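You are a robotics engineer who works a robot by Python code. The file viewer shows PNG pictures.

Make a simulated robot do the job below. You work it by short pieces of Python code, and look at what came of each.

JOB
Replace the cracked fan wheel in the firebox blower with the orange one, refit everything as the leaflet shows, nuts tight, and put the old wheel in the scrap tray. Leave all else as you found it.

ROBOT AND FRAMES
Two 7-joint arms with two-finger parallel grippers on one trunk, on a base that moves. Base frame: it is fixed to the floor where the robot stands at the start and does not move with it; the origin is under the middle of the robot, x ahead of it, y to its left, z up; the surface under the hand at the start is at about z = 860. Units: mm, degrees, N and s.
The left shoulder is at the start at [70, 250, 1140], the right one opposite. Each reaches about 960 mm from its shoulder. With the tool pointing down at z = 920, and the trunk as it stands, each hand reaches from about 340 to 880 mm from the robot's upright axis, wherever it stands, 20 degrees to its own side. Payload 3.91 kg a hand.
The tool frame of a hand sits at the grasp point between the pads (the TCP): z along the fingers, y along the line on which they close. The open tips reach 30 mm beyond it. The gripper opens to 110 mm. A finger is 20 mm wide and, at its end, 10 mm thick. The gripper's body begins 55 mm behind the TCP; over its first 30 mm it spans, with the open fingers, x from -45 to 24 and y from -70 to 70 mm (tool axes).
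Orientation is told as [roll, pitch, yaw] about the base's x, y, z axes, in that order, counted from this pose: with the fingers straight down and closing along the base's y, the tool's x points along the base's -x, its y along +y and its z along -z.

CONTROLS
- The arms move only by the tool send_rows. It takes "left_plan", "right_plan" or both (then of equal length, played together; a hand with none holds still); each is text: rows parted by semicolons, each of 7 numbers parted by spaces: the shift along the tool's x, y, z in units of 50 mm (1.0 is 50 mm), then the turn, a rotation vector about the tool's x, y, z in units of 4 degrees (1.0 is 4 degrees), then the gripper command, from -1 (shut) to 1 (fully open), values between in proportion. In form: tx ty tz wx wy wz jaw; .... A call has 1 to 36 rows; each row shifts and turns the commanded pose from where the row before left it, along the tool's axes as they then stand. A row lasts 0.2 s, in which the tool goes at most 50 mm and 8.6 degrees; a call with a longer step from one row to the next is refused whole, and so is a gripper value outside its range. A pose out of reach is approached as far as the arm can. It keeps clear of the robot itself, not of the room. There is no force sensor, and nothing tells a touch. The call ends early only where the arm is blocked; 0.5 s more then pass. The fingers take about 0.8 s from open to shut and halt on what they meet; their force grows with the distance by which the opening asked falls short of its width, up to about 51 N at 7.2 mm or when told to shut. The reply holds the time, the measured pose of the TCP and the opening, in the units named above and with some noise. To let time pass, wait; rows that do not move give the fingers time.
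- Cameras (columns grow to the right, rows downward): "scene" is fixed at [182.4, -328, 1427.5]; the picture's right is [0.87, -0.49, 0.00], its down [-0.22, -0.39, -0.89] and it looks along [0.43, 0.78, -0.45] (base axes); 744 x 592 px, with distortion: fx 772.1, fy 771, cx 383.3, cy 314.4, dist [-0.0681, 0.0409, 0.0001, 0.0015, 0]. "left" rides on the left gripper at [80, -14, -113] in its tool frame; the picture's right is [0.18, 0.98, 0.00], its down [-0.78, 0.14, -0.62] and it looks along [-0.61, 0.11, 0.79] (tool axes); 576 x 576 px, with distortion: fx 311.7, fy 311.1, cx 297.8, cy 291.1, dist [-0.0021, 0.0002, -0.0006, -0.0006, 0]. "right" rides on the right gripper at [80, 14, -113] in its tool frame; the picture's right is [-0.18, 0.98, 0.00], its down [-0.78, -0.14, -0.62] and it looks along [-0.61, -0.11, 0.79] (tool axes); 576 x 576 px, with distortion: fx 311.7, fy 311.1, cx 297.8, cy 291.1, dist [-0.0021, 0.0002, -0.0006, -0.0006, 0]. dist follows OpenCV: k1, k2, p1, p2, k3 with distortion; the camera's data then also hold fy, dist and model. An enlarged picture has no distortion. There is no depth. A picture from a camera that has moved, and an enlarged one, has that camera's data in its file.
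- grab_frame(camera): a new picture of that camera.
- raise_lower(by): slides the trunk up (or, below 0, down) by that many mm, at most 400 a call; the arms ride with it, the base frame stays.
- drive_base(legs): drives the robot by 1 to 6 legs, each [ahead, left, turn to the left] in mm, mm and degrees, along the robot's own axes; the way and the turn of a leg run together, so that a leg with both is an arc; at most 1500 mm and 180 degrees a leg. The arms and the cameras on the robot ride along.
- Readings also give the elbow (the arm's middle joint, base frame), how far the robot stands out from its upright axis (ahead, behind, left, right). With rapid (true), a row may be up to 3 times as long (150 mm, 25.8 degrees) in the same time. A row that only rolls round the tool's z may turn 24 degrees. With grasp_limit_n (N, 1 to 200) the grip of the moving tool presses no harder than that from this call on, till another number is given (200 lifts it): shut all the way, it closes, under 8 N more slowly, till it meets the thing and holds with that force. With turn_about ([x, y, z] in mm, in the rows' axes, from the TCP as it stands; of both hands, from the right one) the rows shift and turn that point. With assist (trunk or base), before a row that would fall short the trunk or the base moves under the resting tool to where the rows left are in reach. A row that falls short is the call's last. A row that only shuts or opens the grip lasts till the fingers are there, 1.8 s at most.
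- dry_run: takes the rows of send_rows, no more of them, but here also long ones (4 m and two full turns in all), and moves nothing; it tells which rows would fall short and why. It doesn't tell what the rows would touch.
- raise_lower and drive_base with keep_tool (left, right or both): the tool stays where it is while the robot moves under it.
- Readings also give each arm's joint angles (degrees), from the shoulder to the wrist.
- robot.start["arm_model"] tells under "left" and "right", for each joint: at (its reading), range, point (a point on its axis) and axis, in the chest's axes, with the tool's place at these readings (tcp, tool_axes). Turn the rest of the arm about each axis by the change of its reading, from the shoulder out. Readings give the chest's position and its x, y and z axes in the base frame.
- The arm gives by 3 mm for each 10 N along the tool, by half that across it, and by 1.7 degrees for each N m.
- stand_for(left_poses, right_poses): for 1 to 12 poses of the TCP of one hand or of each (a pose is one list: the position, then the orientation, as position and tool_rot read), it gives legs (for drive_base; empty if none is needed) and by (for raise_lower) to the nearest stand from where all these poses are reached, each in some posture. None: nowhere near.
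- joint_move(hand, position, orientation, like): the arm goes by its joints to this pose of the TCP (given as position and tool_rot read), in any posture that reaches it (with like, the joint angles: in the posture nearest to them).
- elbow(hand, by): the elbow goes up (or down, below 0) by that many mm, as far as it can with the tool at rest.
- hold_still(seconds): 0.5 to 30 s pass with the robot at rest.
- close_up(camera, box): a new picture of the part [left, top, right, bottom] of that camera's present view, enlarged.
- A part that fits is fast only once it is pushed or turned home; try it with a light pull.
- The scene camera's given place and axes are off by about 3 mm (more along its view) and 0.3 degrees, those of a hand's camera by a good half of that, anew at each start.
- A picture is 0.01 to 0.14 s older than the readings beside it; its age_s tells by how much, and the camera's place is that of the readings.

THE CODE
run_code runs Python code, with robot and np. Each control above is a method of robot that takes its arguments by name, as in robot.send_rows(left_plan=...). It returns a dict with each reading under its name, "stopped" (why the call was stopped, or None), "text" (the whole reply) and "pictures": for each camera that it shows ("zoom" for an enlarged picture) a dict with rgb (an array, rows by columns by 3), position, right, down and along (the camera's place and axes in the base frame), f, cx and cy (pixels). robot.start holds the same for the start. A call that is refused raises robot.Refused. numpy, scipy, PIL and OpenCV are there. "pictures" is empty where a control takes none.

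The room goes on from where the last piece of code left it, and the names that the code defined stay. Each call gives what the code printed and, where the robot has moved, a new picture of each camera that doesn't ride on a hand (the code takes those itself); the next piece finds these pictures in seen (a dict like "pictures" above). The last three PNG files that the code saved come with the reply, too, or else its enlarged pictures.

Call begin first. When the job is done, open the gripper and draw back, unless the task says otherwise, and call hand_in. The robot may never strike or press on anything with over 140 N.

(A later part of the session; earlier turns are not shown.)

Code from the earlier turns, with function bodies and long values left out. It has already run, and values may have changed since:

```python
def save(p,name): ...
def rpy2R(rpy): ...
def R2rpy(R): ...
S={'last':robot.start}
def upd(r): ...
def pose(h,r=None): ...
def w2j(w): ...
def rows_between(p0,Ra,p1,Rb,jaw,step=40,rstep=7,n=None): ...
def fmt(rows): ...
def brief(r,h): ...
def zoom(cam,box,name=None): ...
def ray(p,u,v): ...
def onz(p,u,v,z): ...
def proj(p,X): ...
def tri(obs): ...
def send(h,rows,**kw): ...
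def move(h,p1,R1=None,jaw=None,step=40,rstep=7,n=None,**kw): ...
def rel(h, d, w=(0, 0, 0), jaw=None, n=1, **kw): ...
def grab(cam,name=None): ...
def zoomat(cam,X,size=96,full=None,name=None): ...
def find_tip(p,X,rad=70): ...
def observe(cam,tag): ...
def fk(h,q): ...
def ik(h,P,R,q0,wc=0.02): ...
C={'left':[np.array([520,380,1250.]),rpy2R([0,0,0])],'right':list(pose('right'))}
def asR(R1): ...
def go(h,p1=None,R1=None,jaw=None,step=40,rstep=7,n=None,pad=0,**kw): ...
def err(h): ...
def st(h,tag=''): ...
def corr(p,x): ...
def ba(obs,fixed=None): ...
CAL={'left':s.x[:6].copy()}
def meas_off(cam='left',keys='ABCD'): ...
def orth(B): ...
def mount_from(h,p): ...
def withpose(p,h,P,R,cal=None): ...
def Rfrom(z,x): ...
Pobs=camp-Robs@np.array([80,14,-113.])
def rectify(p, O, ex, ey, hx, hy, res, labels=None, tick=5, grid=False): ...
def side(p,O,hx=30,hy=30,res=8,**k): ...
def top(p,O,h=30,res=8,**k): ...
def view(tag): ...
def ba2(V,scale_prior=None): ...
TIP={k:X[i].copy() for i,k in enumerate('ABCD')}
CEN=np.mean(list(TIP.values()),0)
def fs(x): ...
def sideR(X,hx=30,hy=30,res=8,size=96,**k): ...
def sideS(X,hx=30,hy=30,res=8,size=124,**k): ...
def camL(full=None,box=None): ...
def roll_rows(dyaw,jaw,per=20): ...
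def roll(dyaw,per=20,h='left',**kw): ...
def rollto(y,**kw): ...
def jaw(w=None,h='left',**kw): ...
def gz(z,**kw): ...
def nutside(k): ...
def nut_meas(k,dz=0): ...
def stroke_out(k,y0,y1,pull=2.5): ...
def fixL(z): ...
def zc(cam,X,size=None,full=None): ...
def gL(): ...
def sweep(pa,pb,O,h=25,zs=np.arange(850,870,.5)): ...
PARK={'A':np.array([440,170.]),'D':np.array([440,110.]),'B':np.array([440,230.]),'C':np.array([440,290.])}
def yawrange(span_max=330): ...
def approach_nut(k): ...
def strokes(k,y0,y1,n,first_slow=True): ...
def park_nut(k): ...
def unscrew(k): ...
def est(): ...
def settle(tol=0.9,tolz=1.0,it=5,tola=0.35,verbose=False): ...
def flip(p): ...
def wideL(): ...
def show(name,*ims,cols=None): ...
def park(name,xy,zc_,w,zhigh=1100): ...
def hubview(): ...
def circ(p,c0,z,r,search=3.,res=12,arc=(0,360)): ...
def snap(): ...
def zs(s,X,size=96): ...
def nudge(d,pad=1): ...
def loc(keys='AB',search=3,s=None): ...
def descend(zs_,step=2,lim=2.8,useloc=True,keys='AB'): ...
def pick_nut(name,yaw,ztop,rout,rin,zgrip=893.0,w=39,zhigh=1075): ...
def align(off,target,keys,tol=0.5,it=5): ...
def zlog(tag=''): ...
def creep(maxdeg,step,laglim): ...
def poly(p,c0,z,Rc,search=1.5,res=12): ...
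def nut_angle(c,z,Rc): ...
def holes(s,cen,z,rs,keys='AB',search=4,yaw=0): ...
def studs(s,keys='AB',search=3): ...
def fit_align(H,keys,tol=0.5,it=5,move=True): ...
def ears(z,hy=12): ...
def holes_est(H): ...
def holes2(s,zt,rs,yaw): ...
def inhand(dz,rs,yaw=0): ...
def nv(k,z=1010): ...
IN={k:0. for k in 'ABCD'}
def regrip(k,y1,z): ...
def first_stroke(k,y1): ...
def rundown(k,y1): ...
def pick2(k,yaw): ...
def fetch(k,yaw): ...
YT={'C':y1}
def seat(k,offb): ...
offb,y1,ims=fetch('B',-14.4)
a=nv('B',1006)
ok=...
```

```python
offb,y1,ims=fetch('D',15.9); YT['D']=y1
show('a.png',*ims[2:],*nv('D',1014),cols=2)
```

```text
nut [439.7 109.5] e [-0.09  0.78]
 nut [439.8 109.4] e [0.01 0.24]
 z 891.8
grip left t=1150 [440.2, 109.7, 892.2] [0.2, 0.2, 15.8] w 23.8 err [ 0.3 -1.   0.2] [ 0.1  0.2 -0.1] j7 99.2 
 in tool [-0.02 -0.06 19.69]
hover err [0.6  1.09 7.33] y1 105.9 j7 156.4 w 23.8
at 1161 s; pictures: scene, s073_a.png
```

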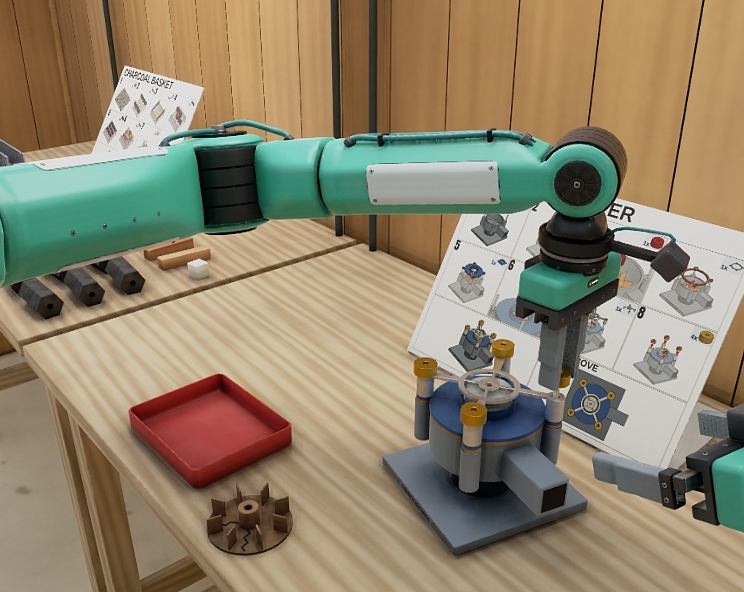

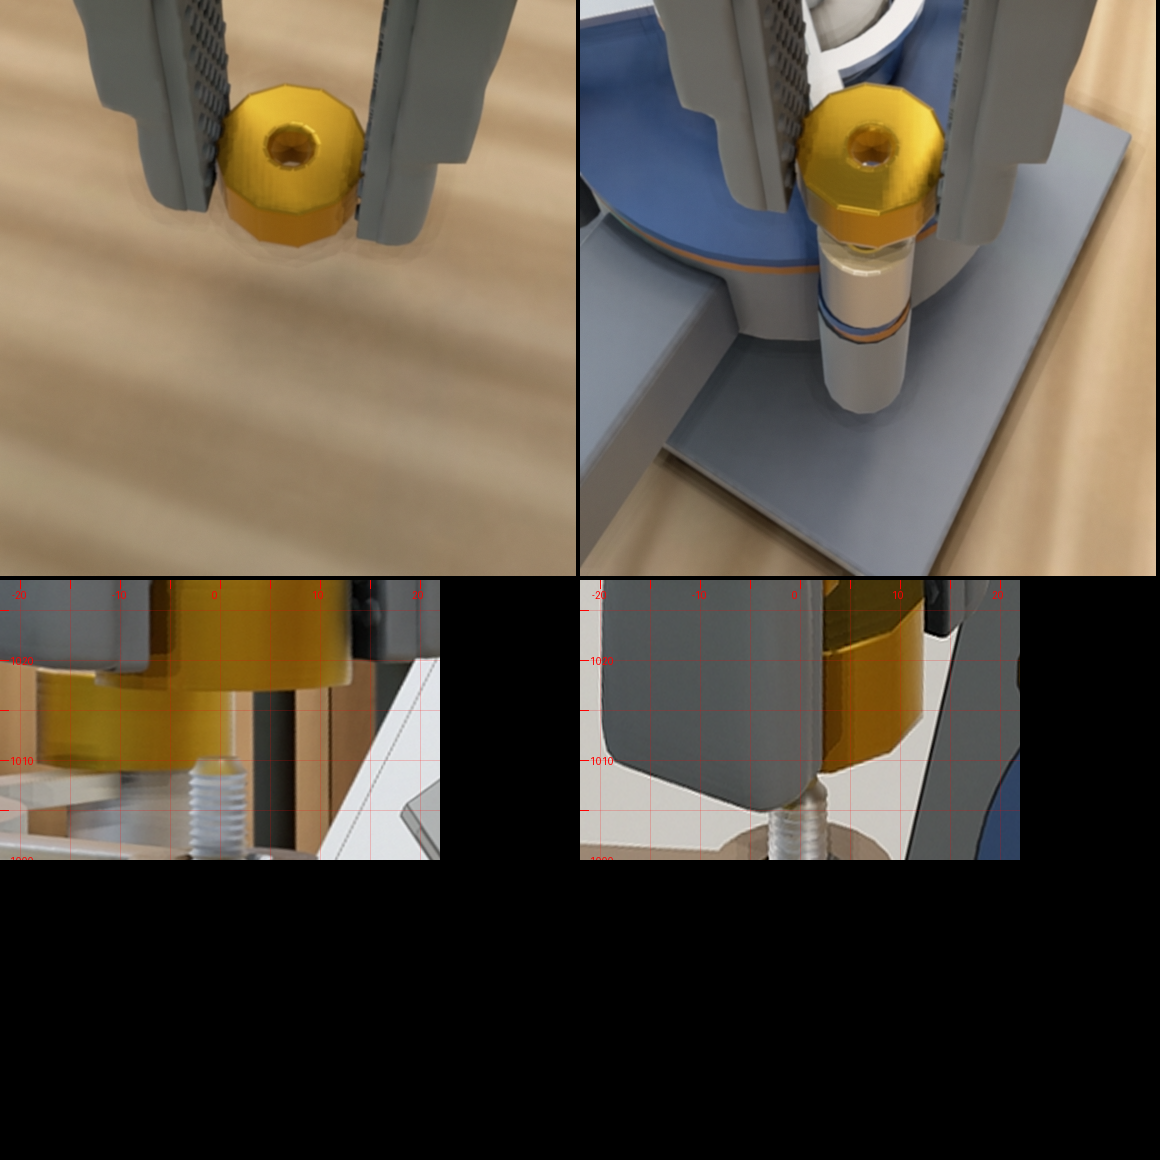

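```python
nudge([-0.4,-0.6,-2])
ok=seat('D',offb); a=nv('D',1006)
def tighten(k):
    y1=YT[k]
    gz(1062,step=15); 
    go('left',[*TIP[k][:2],1062],jaw=w2j(36)); rollto(y1,per=24); gz(1045,pad=1); settle(it=3)
    c,a0,im=nut_angle(TIP[k],1010.8,13.0); print(k,'before: angle %.1f'%a0,'centre',(c-TIP[k][:2]).round(1))
    regrip(k,y1,1031.3)
    roll(-150,per=15); print('lag',err('left')[1][2].round(1))
    d,lag=creep(150,10,1.0); IN[k]+=150+d
    c,a1,im1=nut_angle(TIP[k],1010.3,13.0)
    d2,lag2=creep(6,3,3.0); c,a2,im2=nut_angle(TIP[k],1010.3,13.0)
    jaw(36); c,a3,im3=nut_angle(TIP[k],1010.3,13.0)
    print(k,'turned',IN[k],'angles %.1f %.1f released %.1f'%(a1,a2,a3))
    gz(1062,step=12)
    return im3
if ok:
    ok=first_stroke('D',y1); print(ok)
    if ok: a.append(rundown('D',y1)); a.append(tighten('D'))
show('a.png',*a,*nv('D',1006),cols=3)
```

```text
z 1041.0 e 0.6
 z 1039.0 e 1.3
 z 1037.0 e 1.2
 z 1035.5 e 1.8
 z 1034.0 e 0.8
 yaw 5.9 P [ 672.5  167.6 1033.5] e [-0.3  0.3  1.3] lag -0.1 w 23.8
 yaw -94.1 P [ 673.4  167.6 1032.5] e [0.6 0.3 0.3] lag -0.0 w 23.8
 yaw -194.1 P [ 672.9  167.5 1032.3] e [0.1 0.2 0.1] lag -0.1 w 23.8
pull: moved 0.0
True
D 600 yaw -194.1 P [ 672.7  168.1 1033.1] e [-0.5  0.2 -0.6] lag -0.1 w 24.1
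D 900 yaw -194.1 P [ 672.1  168.9 1031.8] e [-1.1  1.  -1.1] lag -0.1 w 24.0
D 1200 yaw -194.1 P [ 672.8  167.7 1031.4] e [-0.4 -0.2 -0.7] lag -0.2 w 24.2
D before: angle 0.1 centre [ 0.5 -0.3]
lag 0.0
10:-0.1/24.2 20:-0.2/24.2 30:-0.2/24.2 40:0.1/24.2 50:0.0/24.2 60:0.3/24.2 70:0.2/24.2 80:0.1/24.2 90:0.3/24.2 100:0.4/24.2 110:0.2/24.2 120:0.6/24.2 130:0.3/24.2 140:0.5/24.2 150:0.7/24.2 
3:0.8/24.2 6:0.6/24.2 
D turned 1500 angles 3.1 -2.6 released -2.6
at 1226 s; pictures: scene, s074_a.png
```

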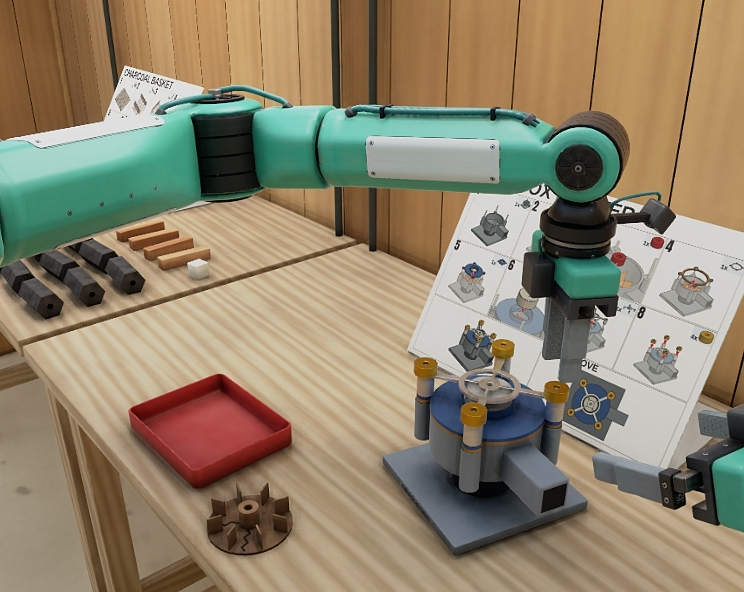

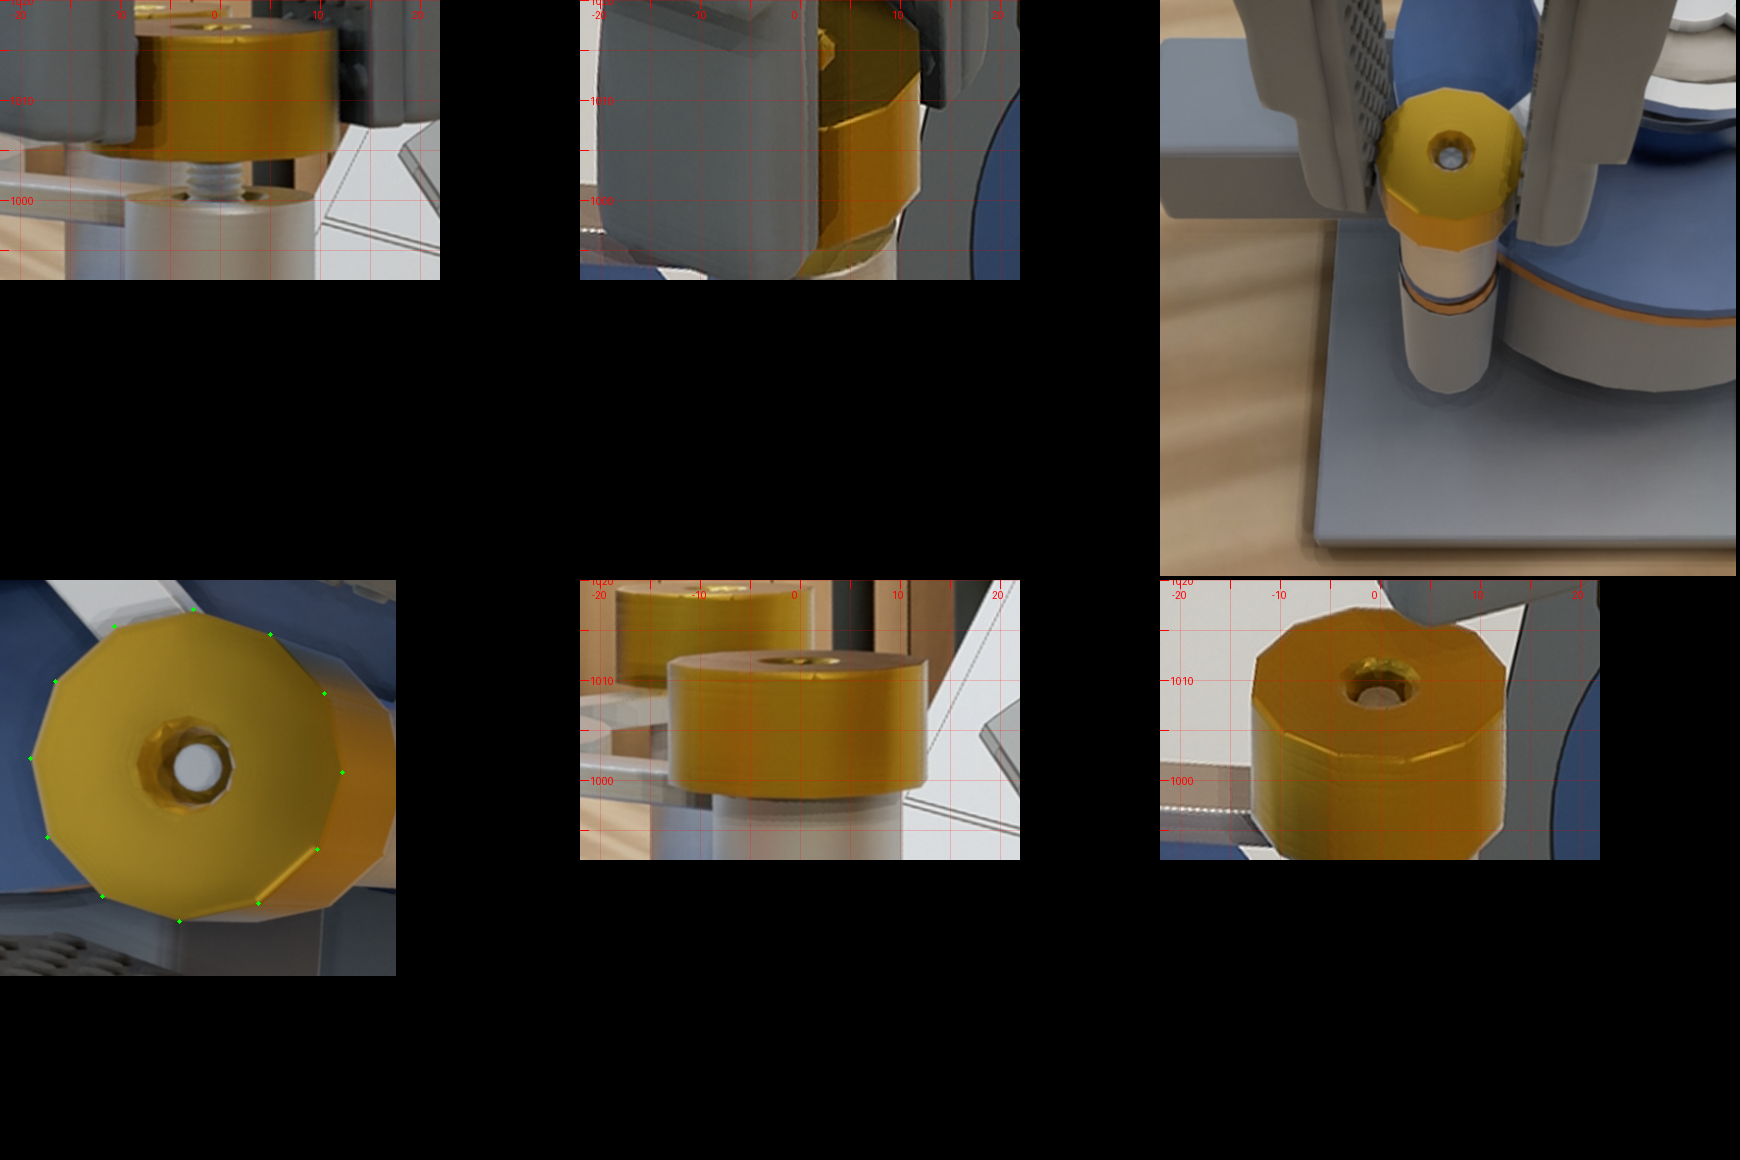

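```python
def final(k,fast=0):
    gz(1062,step=15); go('left',[*TIP[k][:2],1062],jaw=w2j(36)); rollto(YT[k],per=24); gz(1045,pad=1); settle(it=3)
    for rep in range(3):
        c,a0,im=nut_angle(TIP[k],1010.5,13.0)
        y=YT[k]+((a0+15-YT[k]+15)%30-15)
        if y>YT[k]+8: y-=30
        print(k,'angle %.1f grip yaw %.1f'%(a0,y))
        regrip(k,y,1031.3); w0=S['last']['left_gripper_width']; done=0; hit=False
        if fast and rep==0: roll(-fast,per=15); done=fast
        while done<270:
            step=10 if err('left')[1][2]<0.5 else 5
            r=roll(-step,per=5); done+=step; lag=err('left')[1][2]; w=S['last']['left_gripper_width']
            print('%d:%.1f/%.1f'%(done,lag,w),end=' ')
            if lag>1.25 or w>w0+0.35 or r['stopped']: hit=True; break
        print(); IN[k]+=done
        if hit: break
        jaw(36); rollto(YT[k],per=24)
    c,a1,_=nut_angle(TIP[k],1010.3,13.0); creep(6,3,3.0); c,a2,_=nut_angle(TIP[k],1010.3,13.0)
    jaw(36); c,a3,im3=nut_angle(TIP[k],1010.3,13.0)
    print(k,'turned',IN[k],'angles %.1f %.1f released %.1f'%(a1,a2,a3))
    gz(1062,step=12); return im3
im=final('D')
show('a.png',im,*nv('D',1006),cols=3)
```

```text
D angle -3.2 grip yaw 101.8
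10:1.0/24.2 15:1.0/24.3 20:0.7/24.3 25:0.9/24.3 30:1.0/24.3 35:1.0/24.3 40:0.9/24.3 45:0.8/24.3 50:0.8/24.8 
3:0.7/24.9 6:0.7/24.9 
D turned 1550 angles -12.5 -12.6 released -12.3
at 1242 s; pictures: scene, s075_a.png
```

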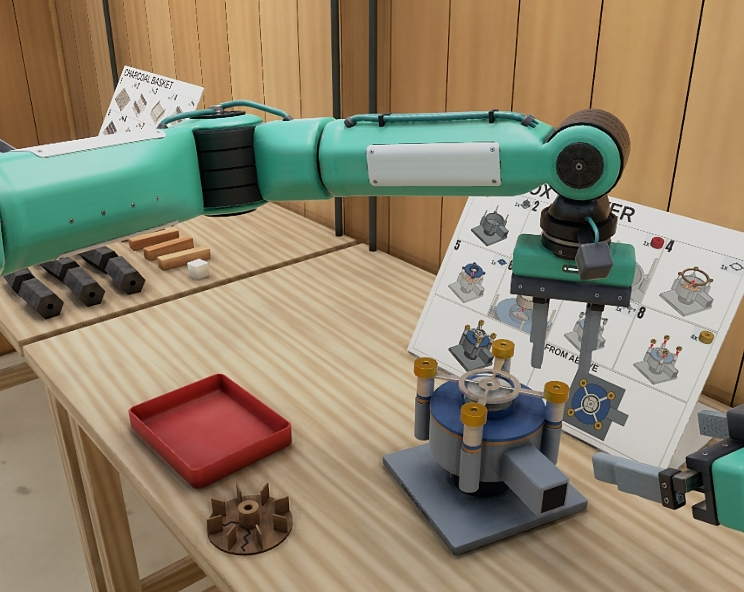

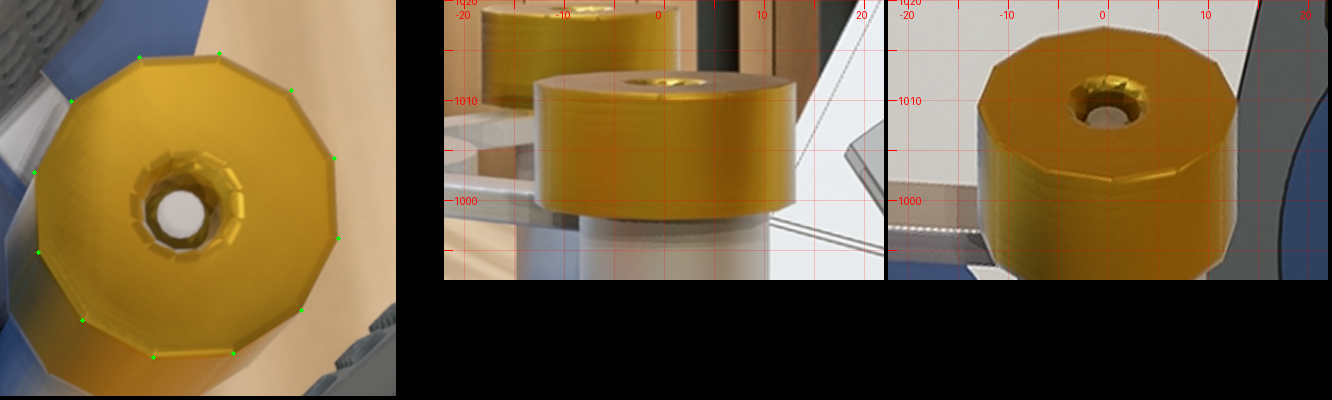

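```python
im1=final('D')
im2=final('B',fast=180)
show('a.png',im1,im2,*nv('B',1006),cols=4)
```

```text
D angle -13.7 grip yaw 91.3
10:1.0/24.2 15:1.0/24.2 20:0.6/24.6 
3:0.9/24.7 6:0.6/24.7 
D turned 1570 angles 7.7 6.6 released 5.7
B angle 1.7 grip yaw 106.7
190:-0.2/23.9 200:-0.1/23.9 210:0.2/23.9 220:0.3/23.9 230:0.3/23.9 240:0.3/23.9 250:0.1/23.9 260:0.6/23.9 265:0.2/23.9 275:0.3/23.9 
B angle -0.4 grip yaw 104.6
10:0.6/24.1 15:0.4/24.1 25:0.6/24.1 30:0.7/24.1 35:0.6/24.1 40:0.8/24.2 45:0.4/24.2 55:0.8/24.2 60:0.6/24.2 65:0.6/24.4 70:1.1/24.4 75:1.0/24.4 80:1.0/24.4 85:1.0/24.6 
3:0.8/24.7 6:0.6/24.7 
B turned 1560 angles -13.7 -13.7 released 14.6
at 1287 s; pictures: scene, s076_a.png
```

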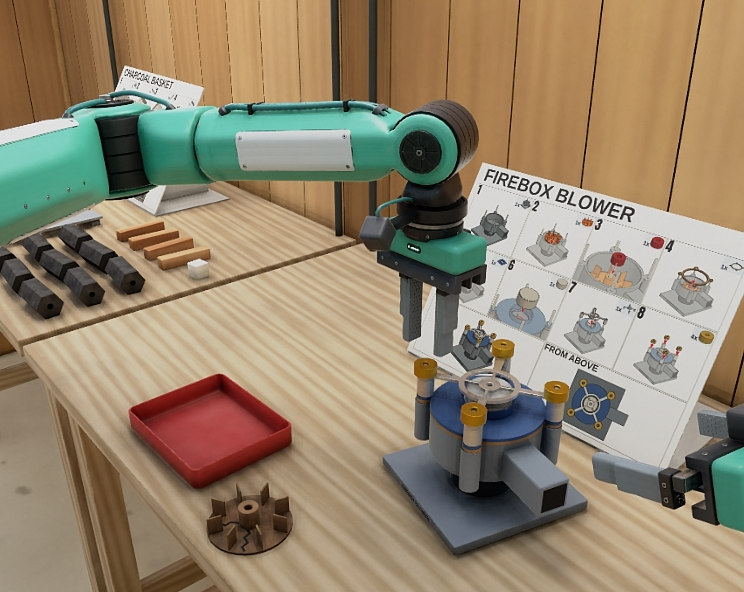

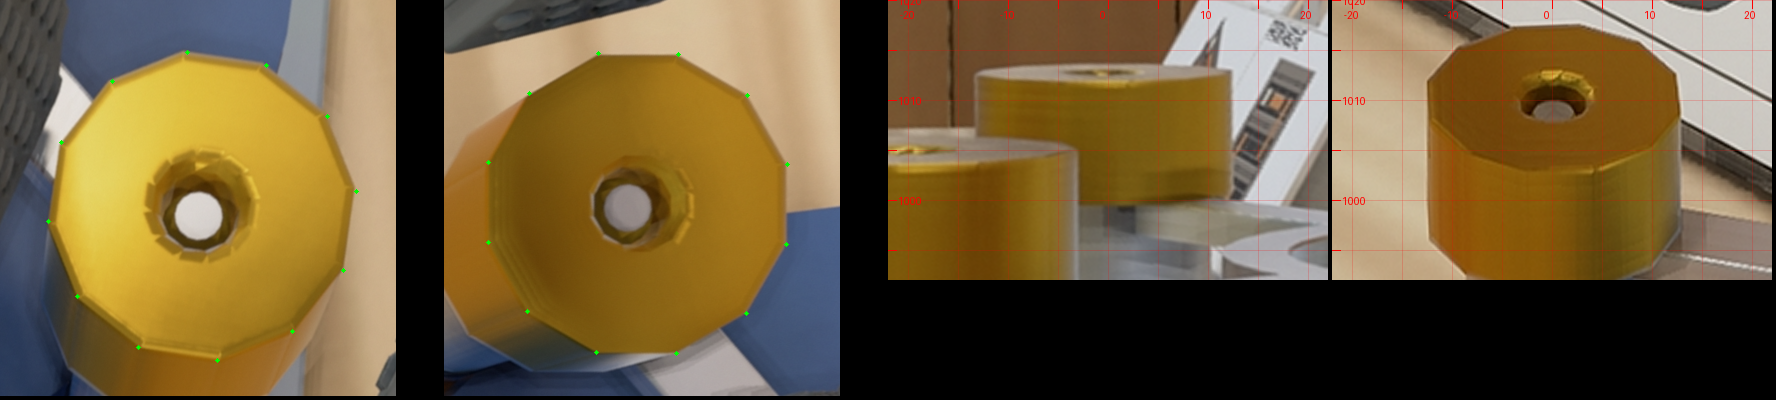

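```python
im1=final('C',fast=180)
im2=final('A',fast=180)
show('a.png',im1,im2,*nv('A',1006),cols=4)
```

```text
C angle 0.2 grip yaw 105.2
190:-0.1/24.0 200:0.2/24.0 210:0.2/24.0 220:0.1/24.0 230:0.1/24.0 240:-0.1/24.0 250:0.3/24.0 260:0.3/24.0 270:0.3/24.0 
C angle 0.2 grip yaw 105.2
10:0.1/24.1 20:0.2/24.1 30:0.4/24.1 40:0.7/24.1 45:0.6/24.1 50:0.6/24.1 55:0.5/24.1 60:0.5/24.1 65:0.8/24.1 70:0.7/24.1 75:0.7/24.1 80:0.7/24.1 85:0.7/24.1 90:0.8/24.2 95:0.9/24.2 100:1.0/24.2 105:0.9/24.2 110:0.9/24.0 115:1.1/24.0 120:0.9/24.0 125:0.7/24.7 
3:0.8/24.8 6:0.7/24.8 
C turned 1595 angles 6.4 5.7 released 5.6
A angle 2.5 grip yaw 77.5
190:0.0/24.3 200:-0.1/24.3 210:0.2/24.3 220:0.0/24.3 230:0.1/24.3 240:0.2/24.3 250:0.2/24.3 260:0.2/24.3 270:0.2/24.3 
A angle 2.1 grip yaw 77.1
10:0.2/23.9 20:0.5/23.9 30:0.4/23.9 40:0.5/23.9 50:0.5/23.9 60:0.4/23.9 70:0.5/24.0 80:0.7/24.0 85:1.0/24.0 90:0.7/24.0 95:1.0/24.2 100:0.8/24.2 105:0.6/24.8 
3:1.0/24.9 6:0.6/24.9 
A turned 1575 angles -2.6 -3.1 released -3.1
at 1359 s; pictures: scene, s077_a.png
```

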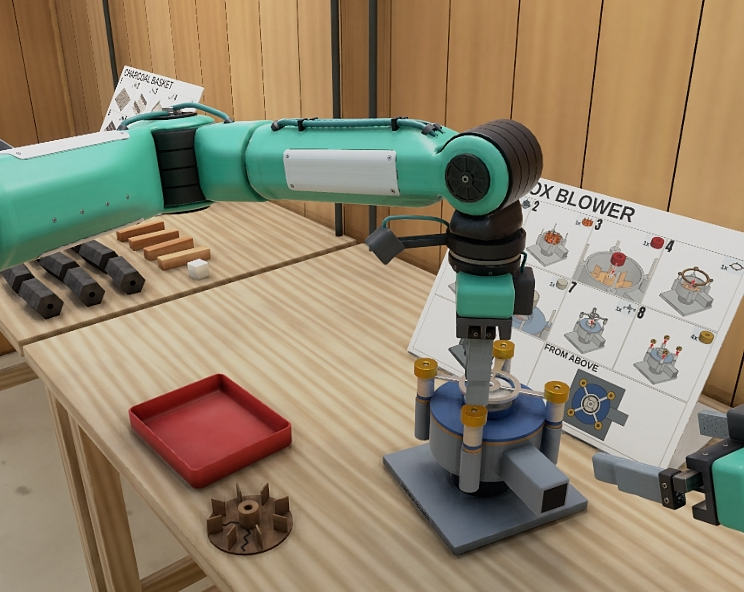

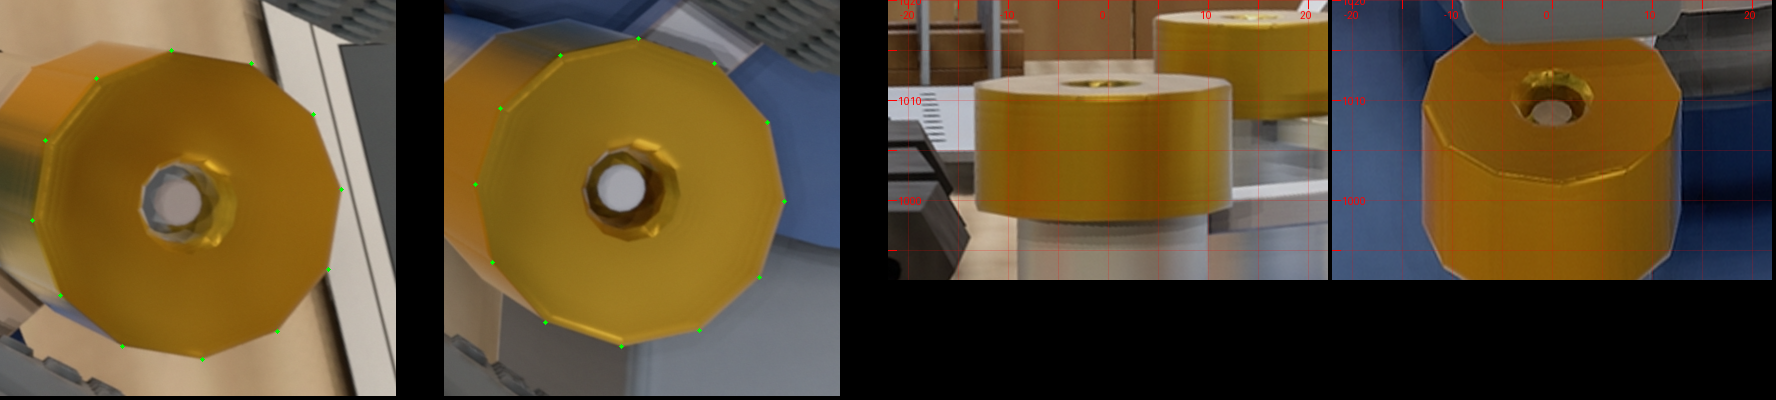

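```python
ims=[final(k) for k in 'DBCA']
show('a.png',*ims,cols=4)
```

```text
D angle 5.9 grip yaw 110.9
10:1.0/24.3 15:0.7/24.3 20:0.6/24.1 25:0.7/24.1 30:0.9/24.3 35:0.5/24.4 40:0.3/24.3 50:0.4/24.2 60:0.7/24.4 65:0.6/24.2 70:0.5/24.3 75:0.0/24.2 85:0.3/24.1 95:1.0/24.2 100:1.0/24.5 105:0.7/24.5 110:0.1/24.4 120:0.6/24.5 125:1.1/24.2 130:0.5/24.7 
3:0.6/24.7 6:0.6/24.7 
D turned 1700 angles 8.4 7.3 released 8.1
B angle -14.9 grip yaw 90.1
10:0.7/24.2 15:1.1/24.2 20:0.9/24.5 
3:1.1/24.7 6:0.8/24.8 
B turned 1580 angles 4.7 3.1 released 3.5
C angle 6.3 grip yaw 111.3
10:1.1/24.2 15:1.0/24.2 20:0.6/24.8 
3:0.7/24.9 6:0.7/24.9 
C turned 1615 angles -3.3 -1.7 released -2.3
A angle -1.6 grip yaw 73.4
10:0.9/24.1 15:1.0/24.1 20:1.0/24.1 25:0.9/24.8 
3:0.8/24.7 6:0.8/24.8 
A turned 1600 angles 14.1 14.1 released 11.4
at 1419 s; pictures: scene, s078_a.png
```

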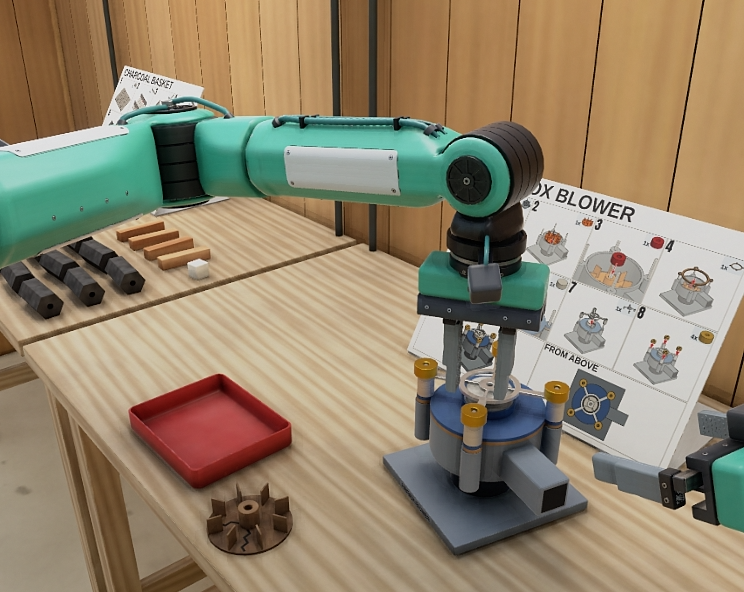

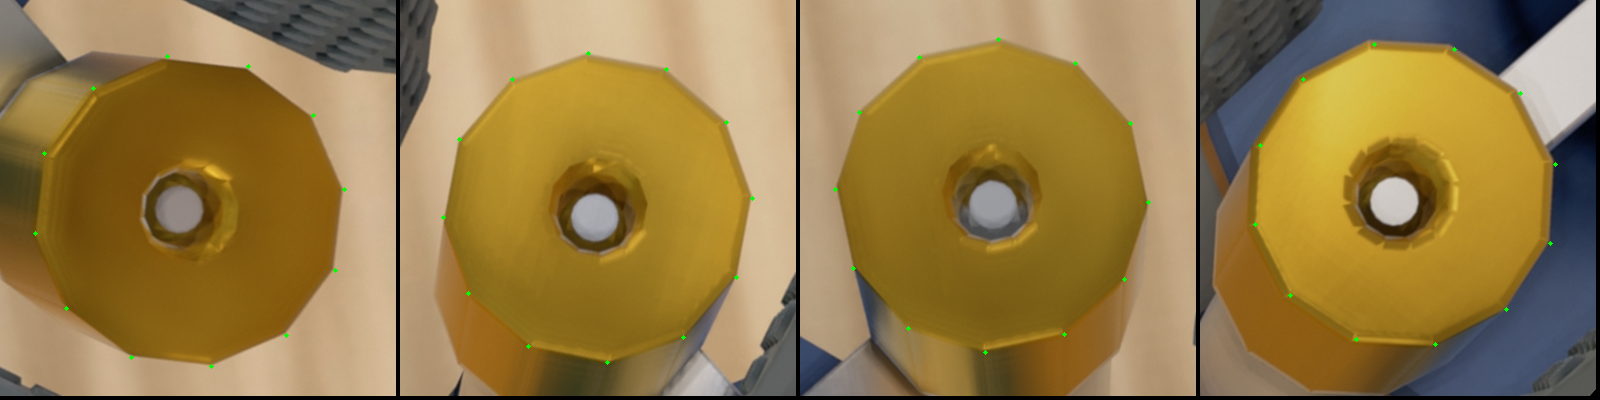

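```python
def probe(k,n=9,step=3):
    gz(1062,step=15); go('left',[*TIP[k][:2],1062],jaw=w2j(36)); rollto(YT[k],per=24); gz(1045,pad=1); settle(it=3)
    c,a0,im=nut_angle(TIP[k],1010.3,13.0); y=YT[k]+((a0+15-YT[k]+15)%30-15)
    if y>YT[k]+8: y-=30
    regrip(k,y,1031.0); ims=[camL()]; c,a,_=nut_angle(TIP[k],1010.3,13.0); print(k,'start %.1f gripped %.1f'%(a0,a),'w',S['last']['left_gripper_width'],'lag0 %.1f'%err('left')[1][2])
    for i in range(n):
        roll(-step,per=3); c,a,_=nut_angle(TIP[k],1010.3,13.0)
        print('  hand %d nut %.1f lag %.1f w %.1f'%(step*(i+1),-((a-a0+5)%30-5 if (a-a0+5)%30<8 else (a-a0)%30-30),err('left')[1][2],S['last']['left_gripper_width']))
    ims.append(camL()); jaw(36); gz(1062,step=12); return ims
ims=probe('D')
rollto(-4,per=24); go('left',[CEN[0]-60,CEN[1]+120,1110])
show('a.png',*ims); show('b.png',*[sideS(TIP[k]+[0,0,-3],18,18,12,grid=True) for k in 'ABCD'],*[sideR(TIP[k]+[0,0,-3],18,18,12,grid=True) for k in 'ABCD'],cols=4)
```

```text
D start 7.8 gripped 7.1 w 24.0 lag0 -0.1
  hand 3 nut -0.8 lag 0.9 w 24.1
  hand 6 nut -1.7 lag 0.8 w 24.2
  hand 9 nut -1.6 lag 1.0 w 24.6
  hand 12 nut -1.3 lag 0.6 w 24.8
  hand 15 nut -1.3 lag 0.5 w 24.8
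  hand 18 nut -0.9 lag 0.5 w 24.8
  hand 21 nut 0.4 lag 0.2 w 24.5
  hand 24 nut 0.8 lag 0.1 w 24.3
  hand 27 nut 0.9 lag 0.4 w 24.3
at 1438 s; pictures: scene, s079_a.png, s080_b.png
```

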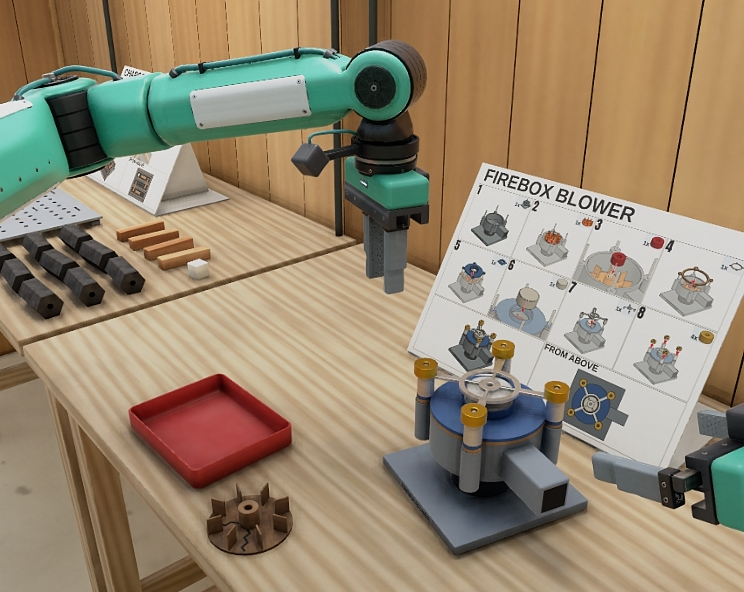

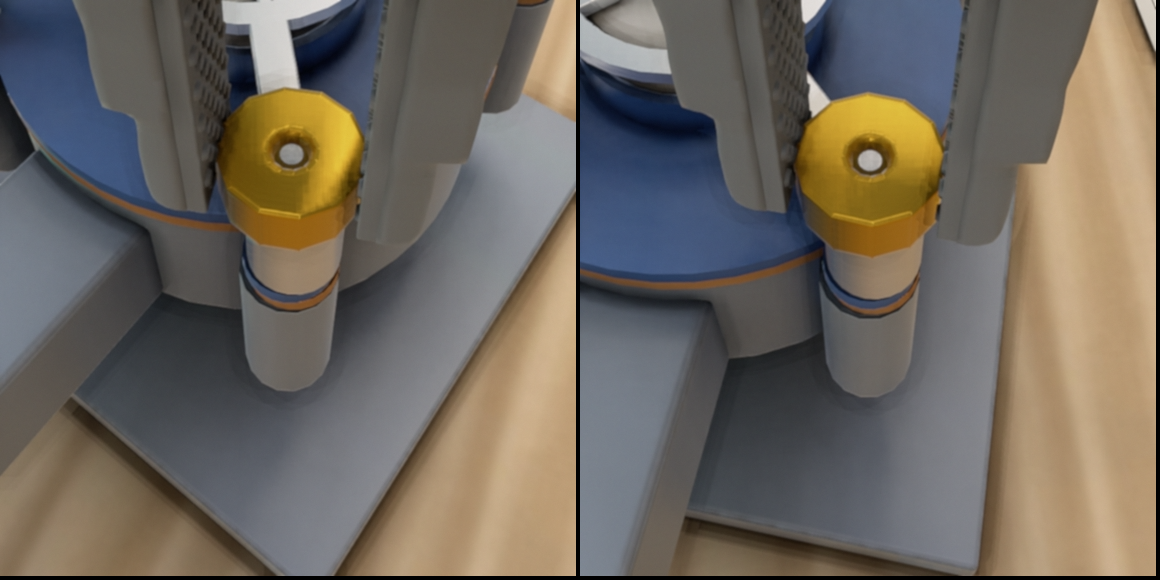

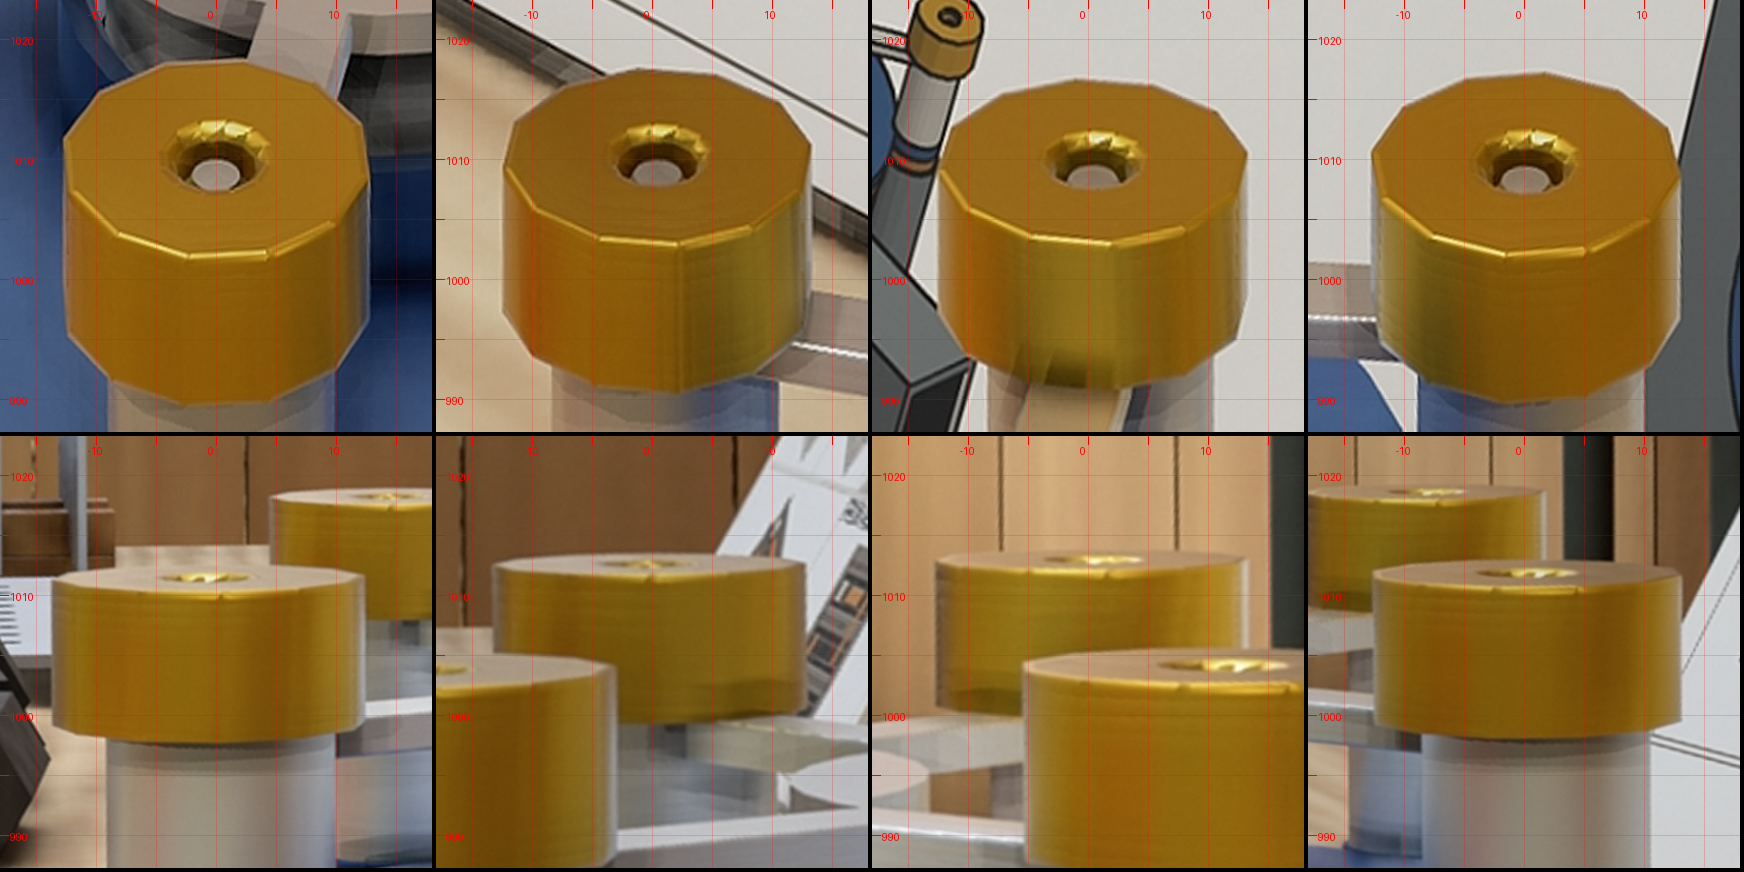

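```python
rollto(-3.8); go('left',[*PARK['old'],1100],jaw=w2j(30)); gz(935,step=30,pad=1); settle()
for i in range(3):
    s=snap(); c,im=circ(zs(s,[*PARK['old'],884.6]),PARK['old'],884.6,[11.0,5.5],4); e=c-s['P'][:2]; print(c,e)
    if np.hypot(*e)<0.7: break
    nudge([*(0.9*e),0])
gz(899,step=5,pad=1); jaw(grasp_limit_n=35); Pg=est()[0]; st('left'); gz(975,step=10,pad=1)
go('left',[430,468,1010],step=20,pad=1); p=gL()
show('a.png',im,camL(),rectify(p,[400,468,888],[1,0,0],[0,1,0],120,120,3,(400,468,1,1),tick=10,grid=True),rectify(corr(grab('scene'),CAL['scene']),[400,468,888],[1,0,0],[0,1,0],120,120,3,(400,468,1,1),tick=10,grid=True),cols=2)
```

```text
[371.6 289.2] [ 1.62 -0.74]
[372.8  288.45] [ 1.17 -0.39]
[372.45 288.7 ] [ 0.72 -0.14]
 left t=1448 [373.4, 290.2, 900.4] [-0.3, 0.2, -3.9] w 20.8 err [0.2 1.3 1.4] [-0.3  0.2 -0.1] j7 64.0
at 1452 s; pictures: scene, s081_a.png
```

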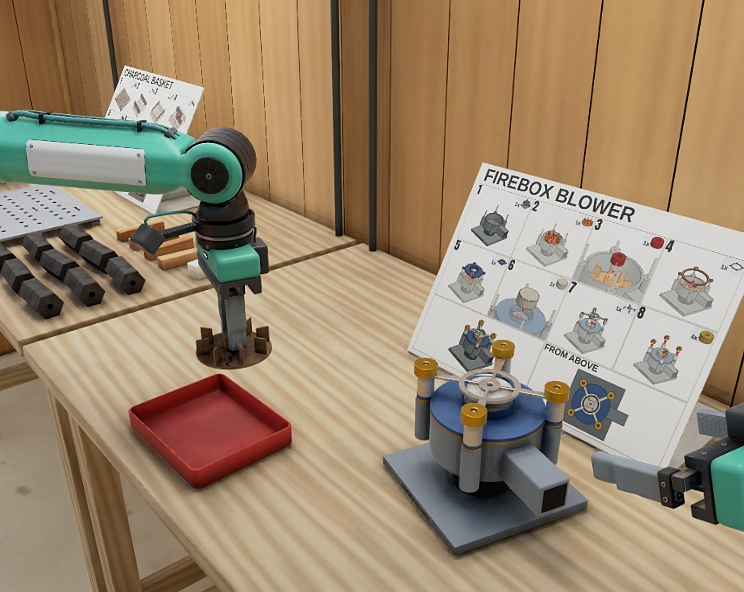

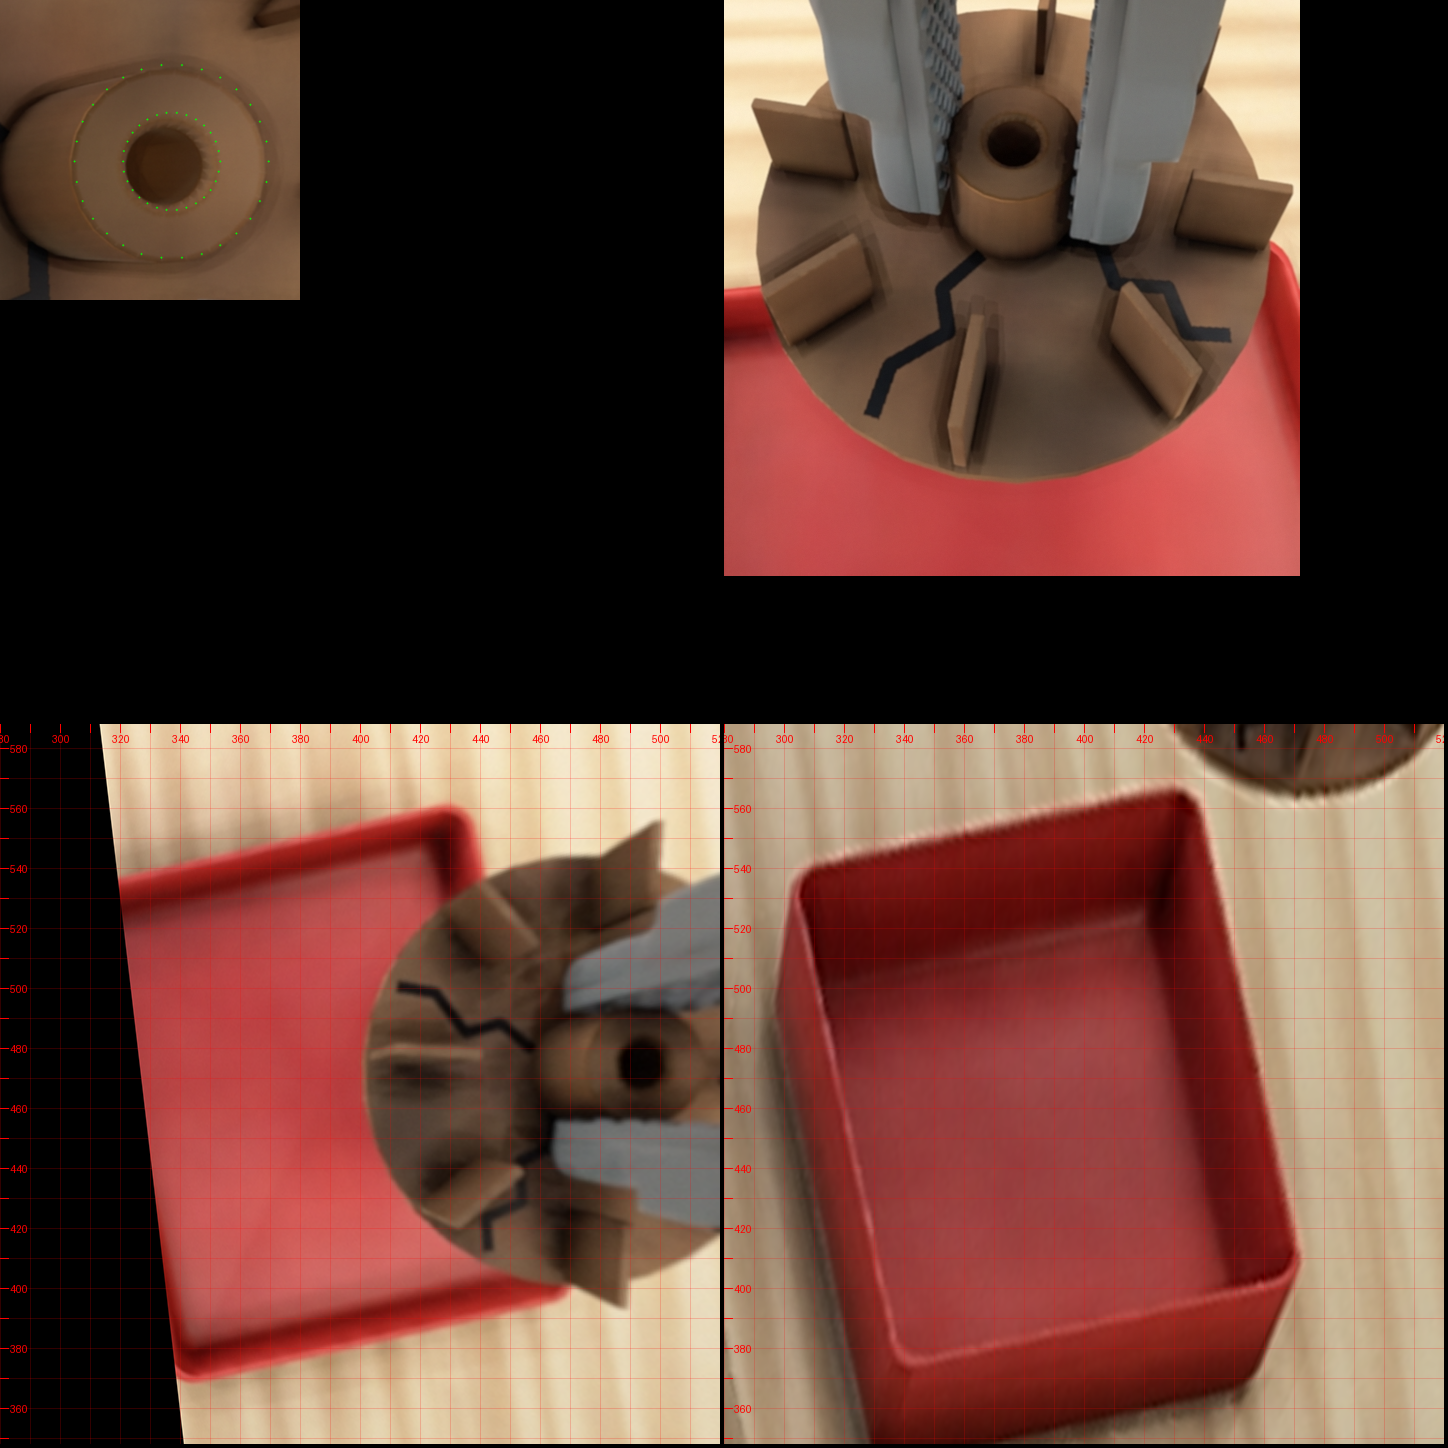

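```python
go('left',[387,465,1010],step=20); gz(940,step=15,pad=1); settle(it=3); gz(912,step=6,pad=1)
for z in (908,906,904,902.5,901,899.5):
    gz(z,pad=1); e=est()[0][2]-z; print(z,round(e,1))
    if e>1.9 and z<905: break
a=camL(); gz(C['left'][0][2]+1); jaw(30); gz(960,step=8); gz(1120,jaw=1,grasp_limit_n=200)
show('a.png',a,sideS([387,465,875],90,60,4,size=220))
```

```text
908 -0.6
906 -0.1
904 0.4
902.5 1.9
901 3.4
at 1465 s; pictures: scene, s082_a.png
```

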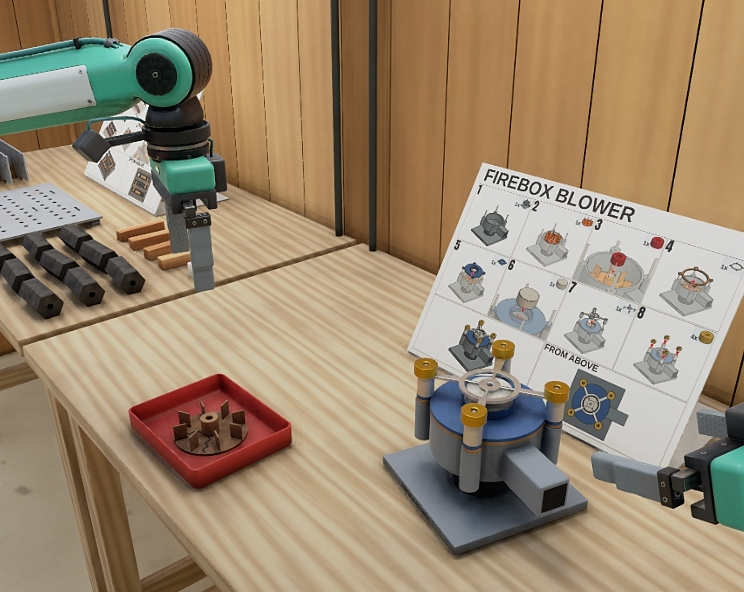

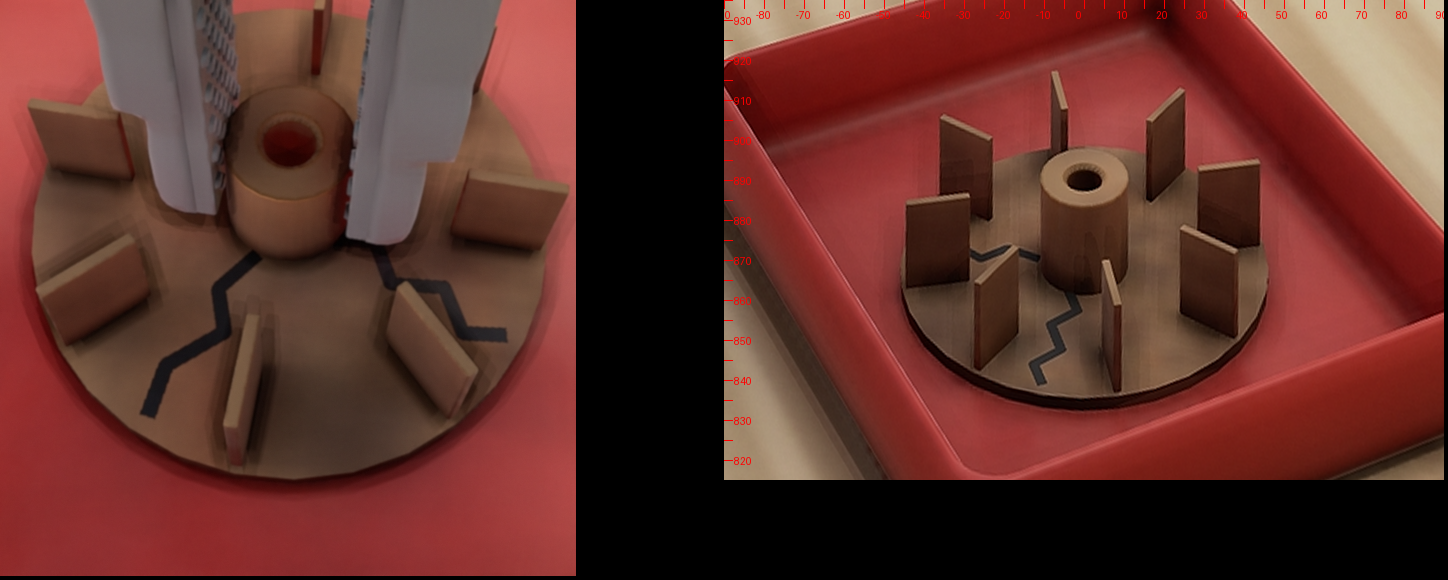

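```python
a=sideR([*CEN[:2],985],75,38,6,size=180)
go('left',[435,540,1200])
go('right',Pobs+[0,-60,110]); go('right',[520,-230,1260],[0,0,0]); st('right'); st('left')
upd(robot.hold_still(seconds=2))
z=zoom('scene',[405,330,585,475])
show('a.png',a,z['rgb'],cols=2)
```

```text
right t=1472 [522.6, -228.5, 1261.2] [0.0, -0.4, 0.0] w 109.8 err [2.6 1.5 1.2] [ 0.  -0.4  0. ] j7 61.4 
 left t=1472 [434.3, 541.3, 1197.2] [-0.1, -0.1, -3.9] w 110.0 err [-0.7  1.3 -2.8] [-0.1 -0.1 -0.1] j7 18.0
at 1474 s; pictures: scene, s083_a.png
```

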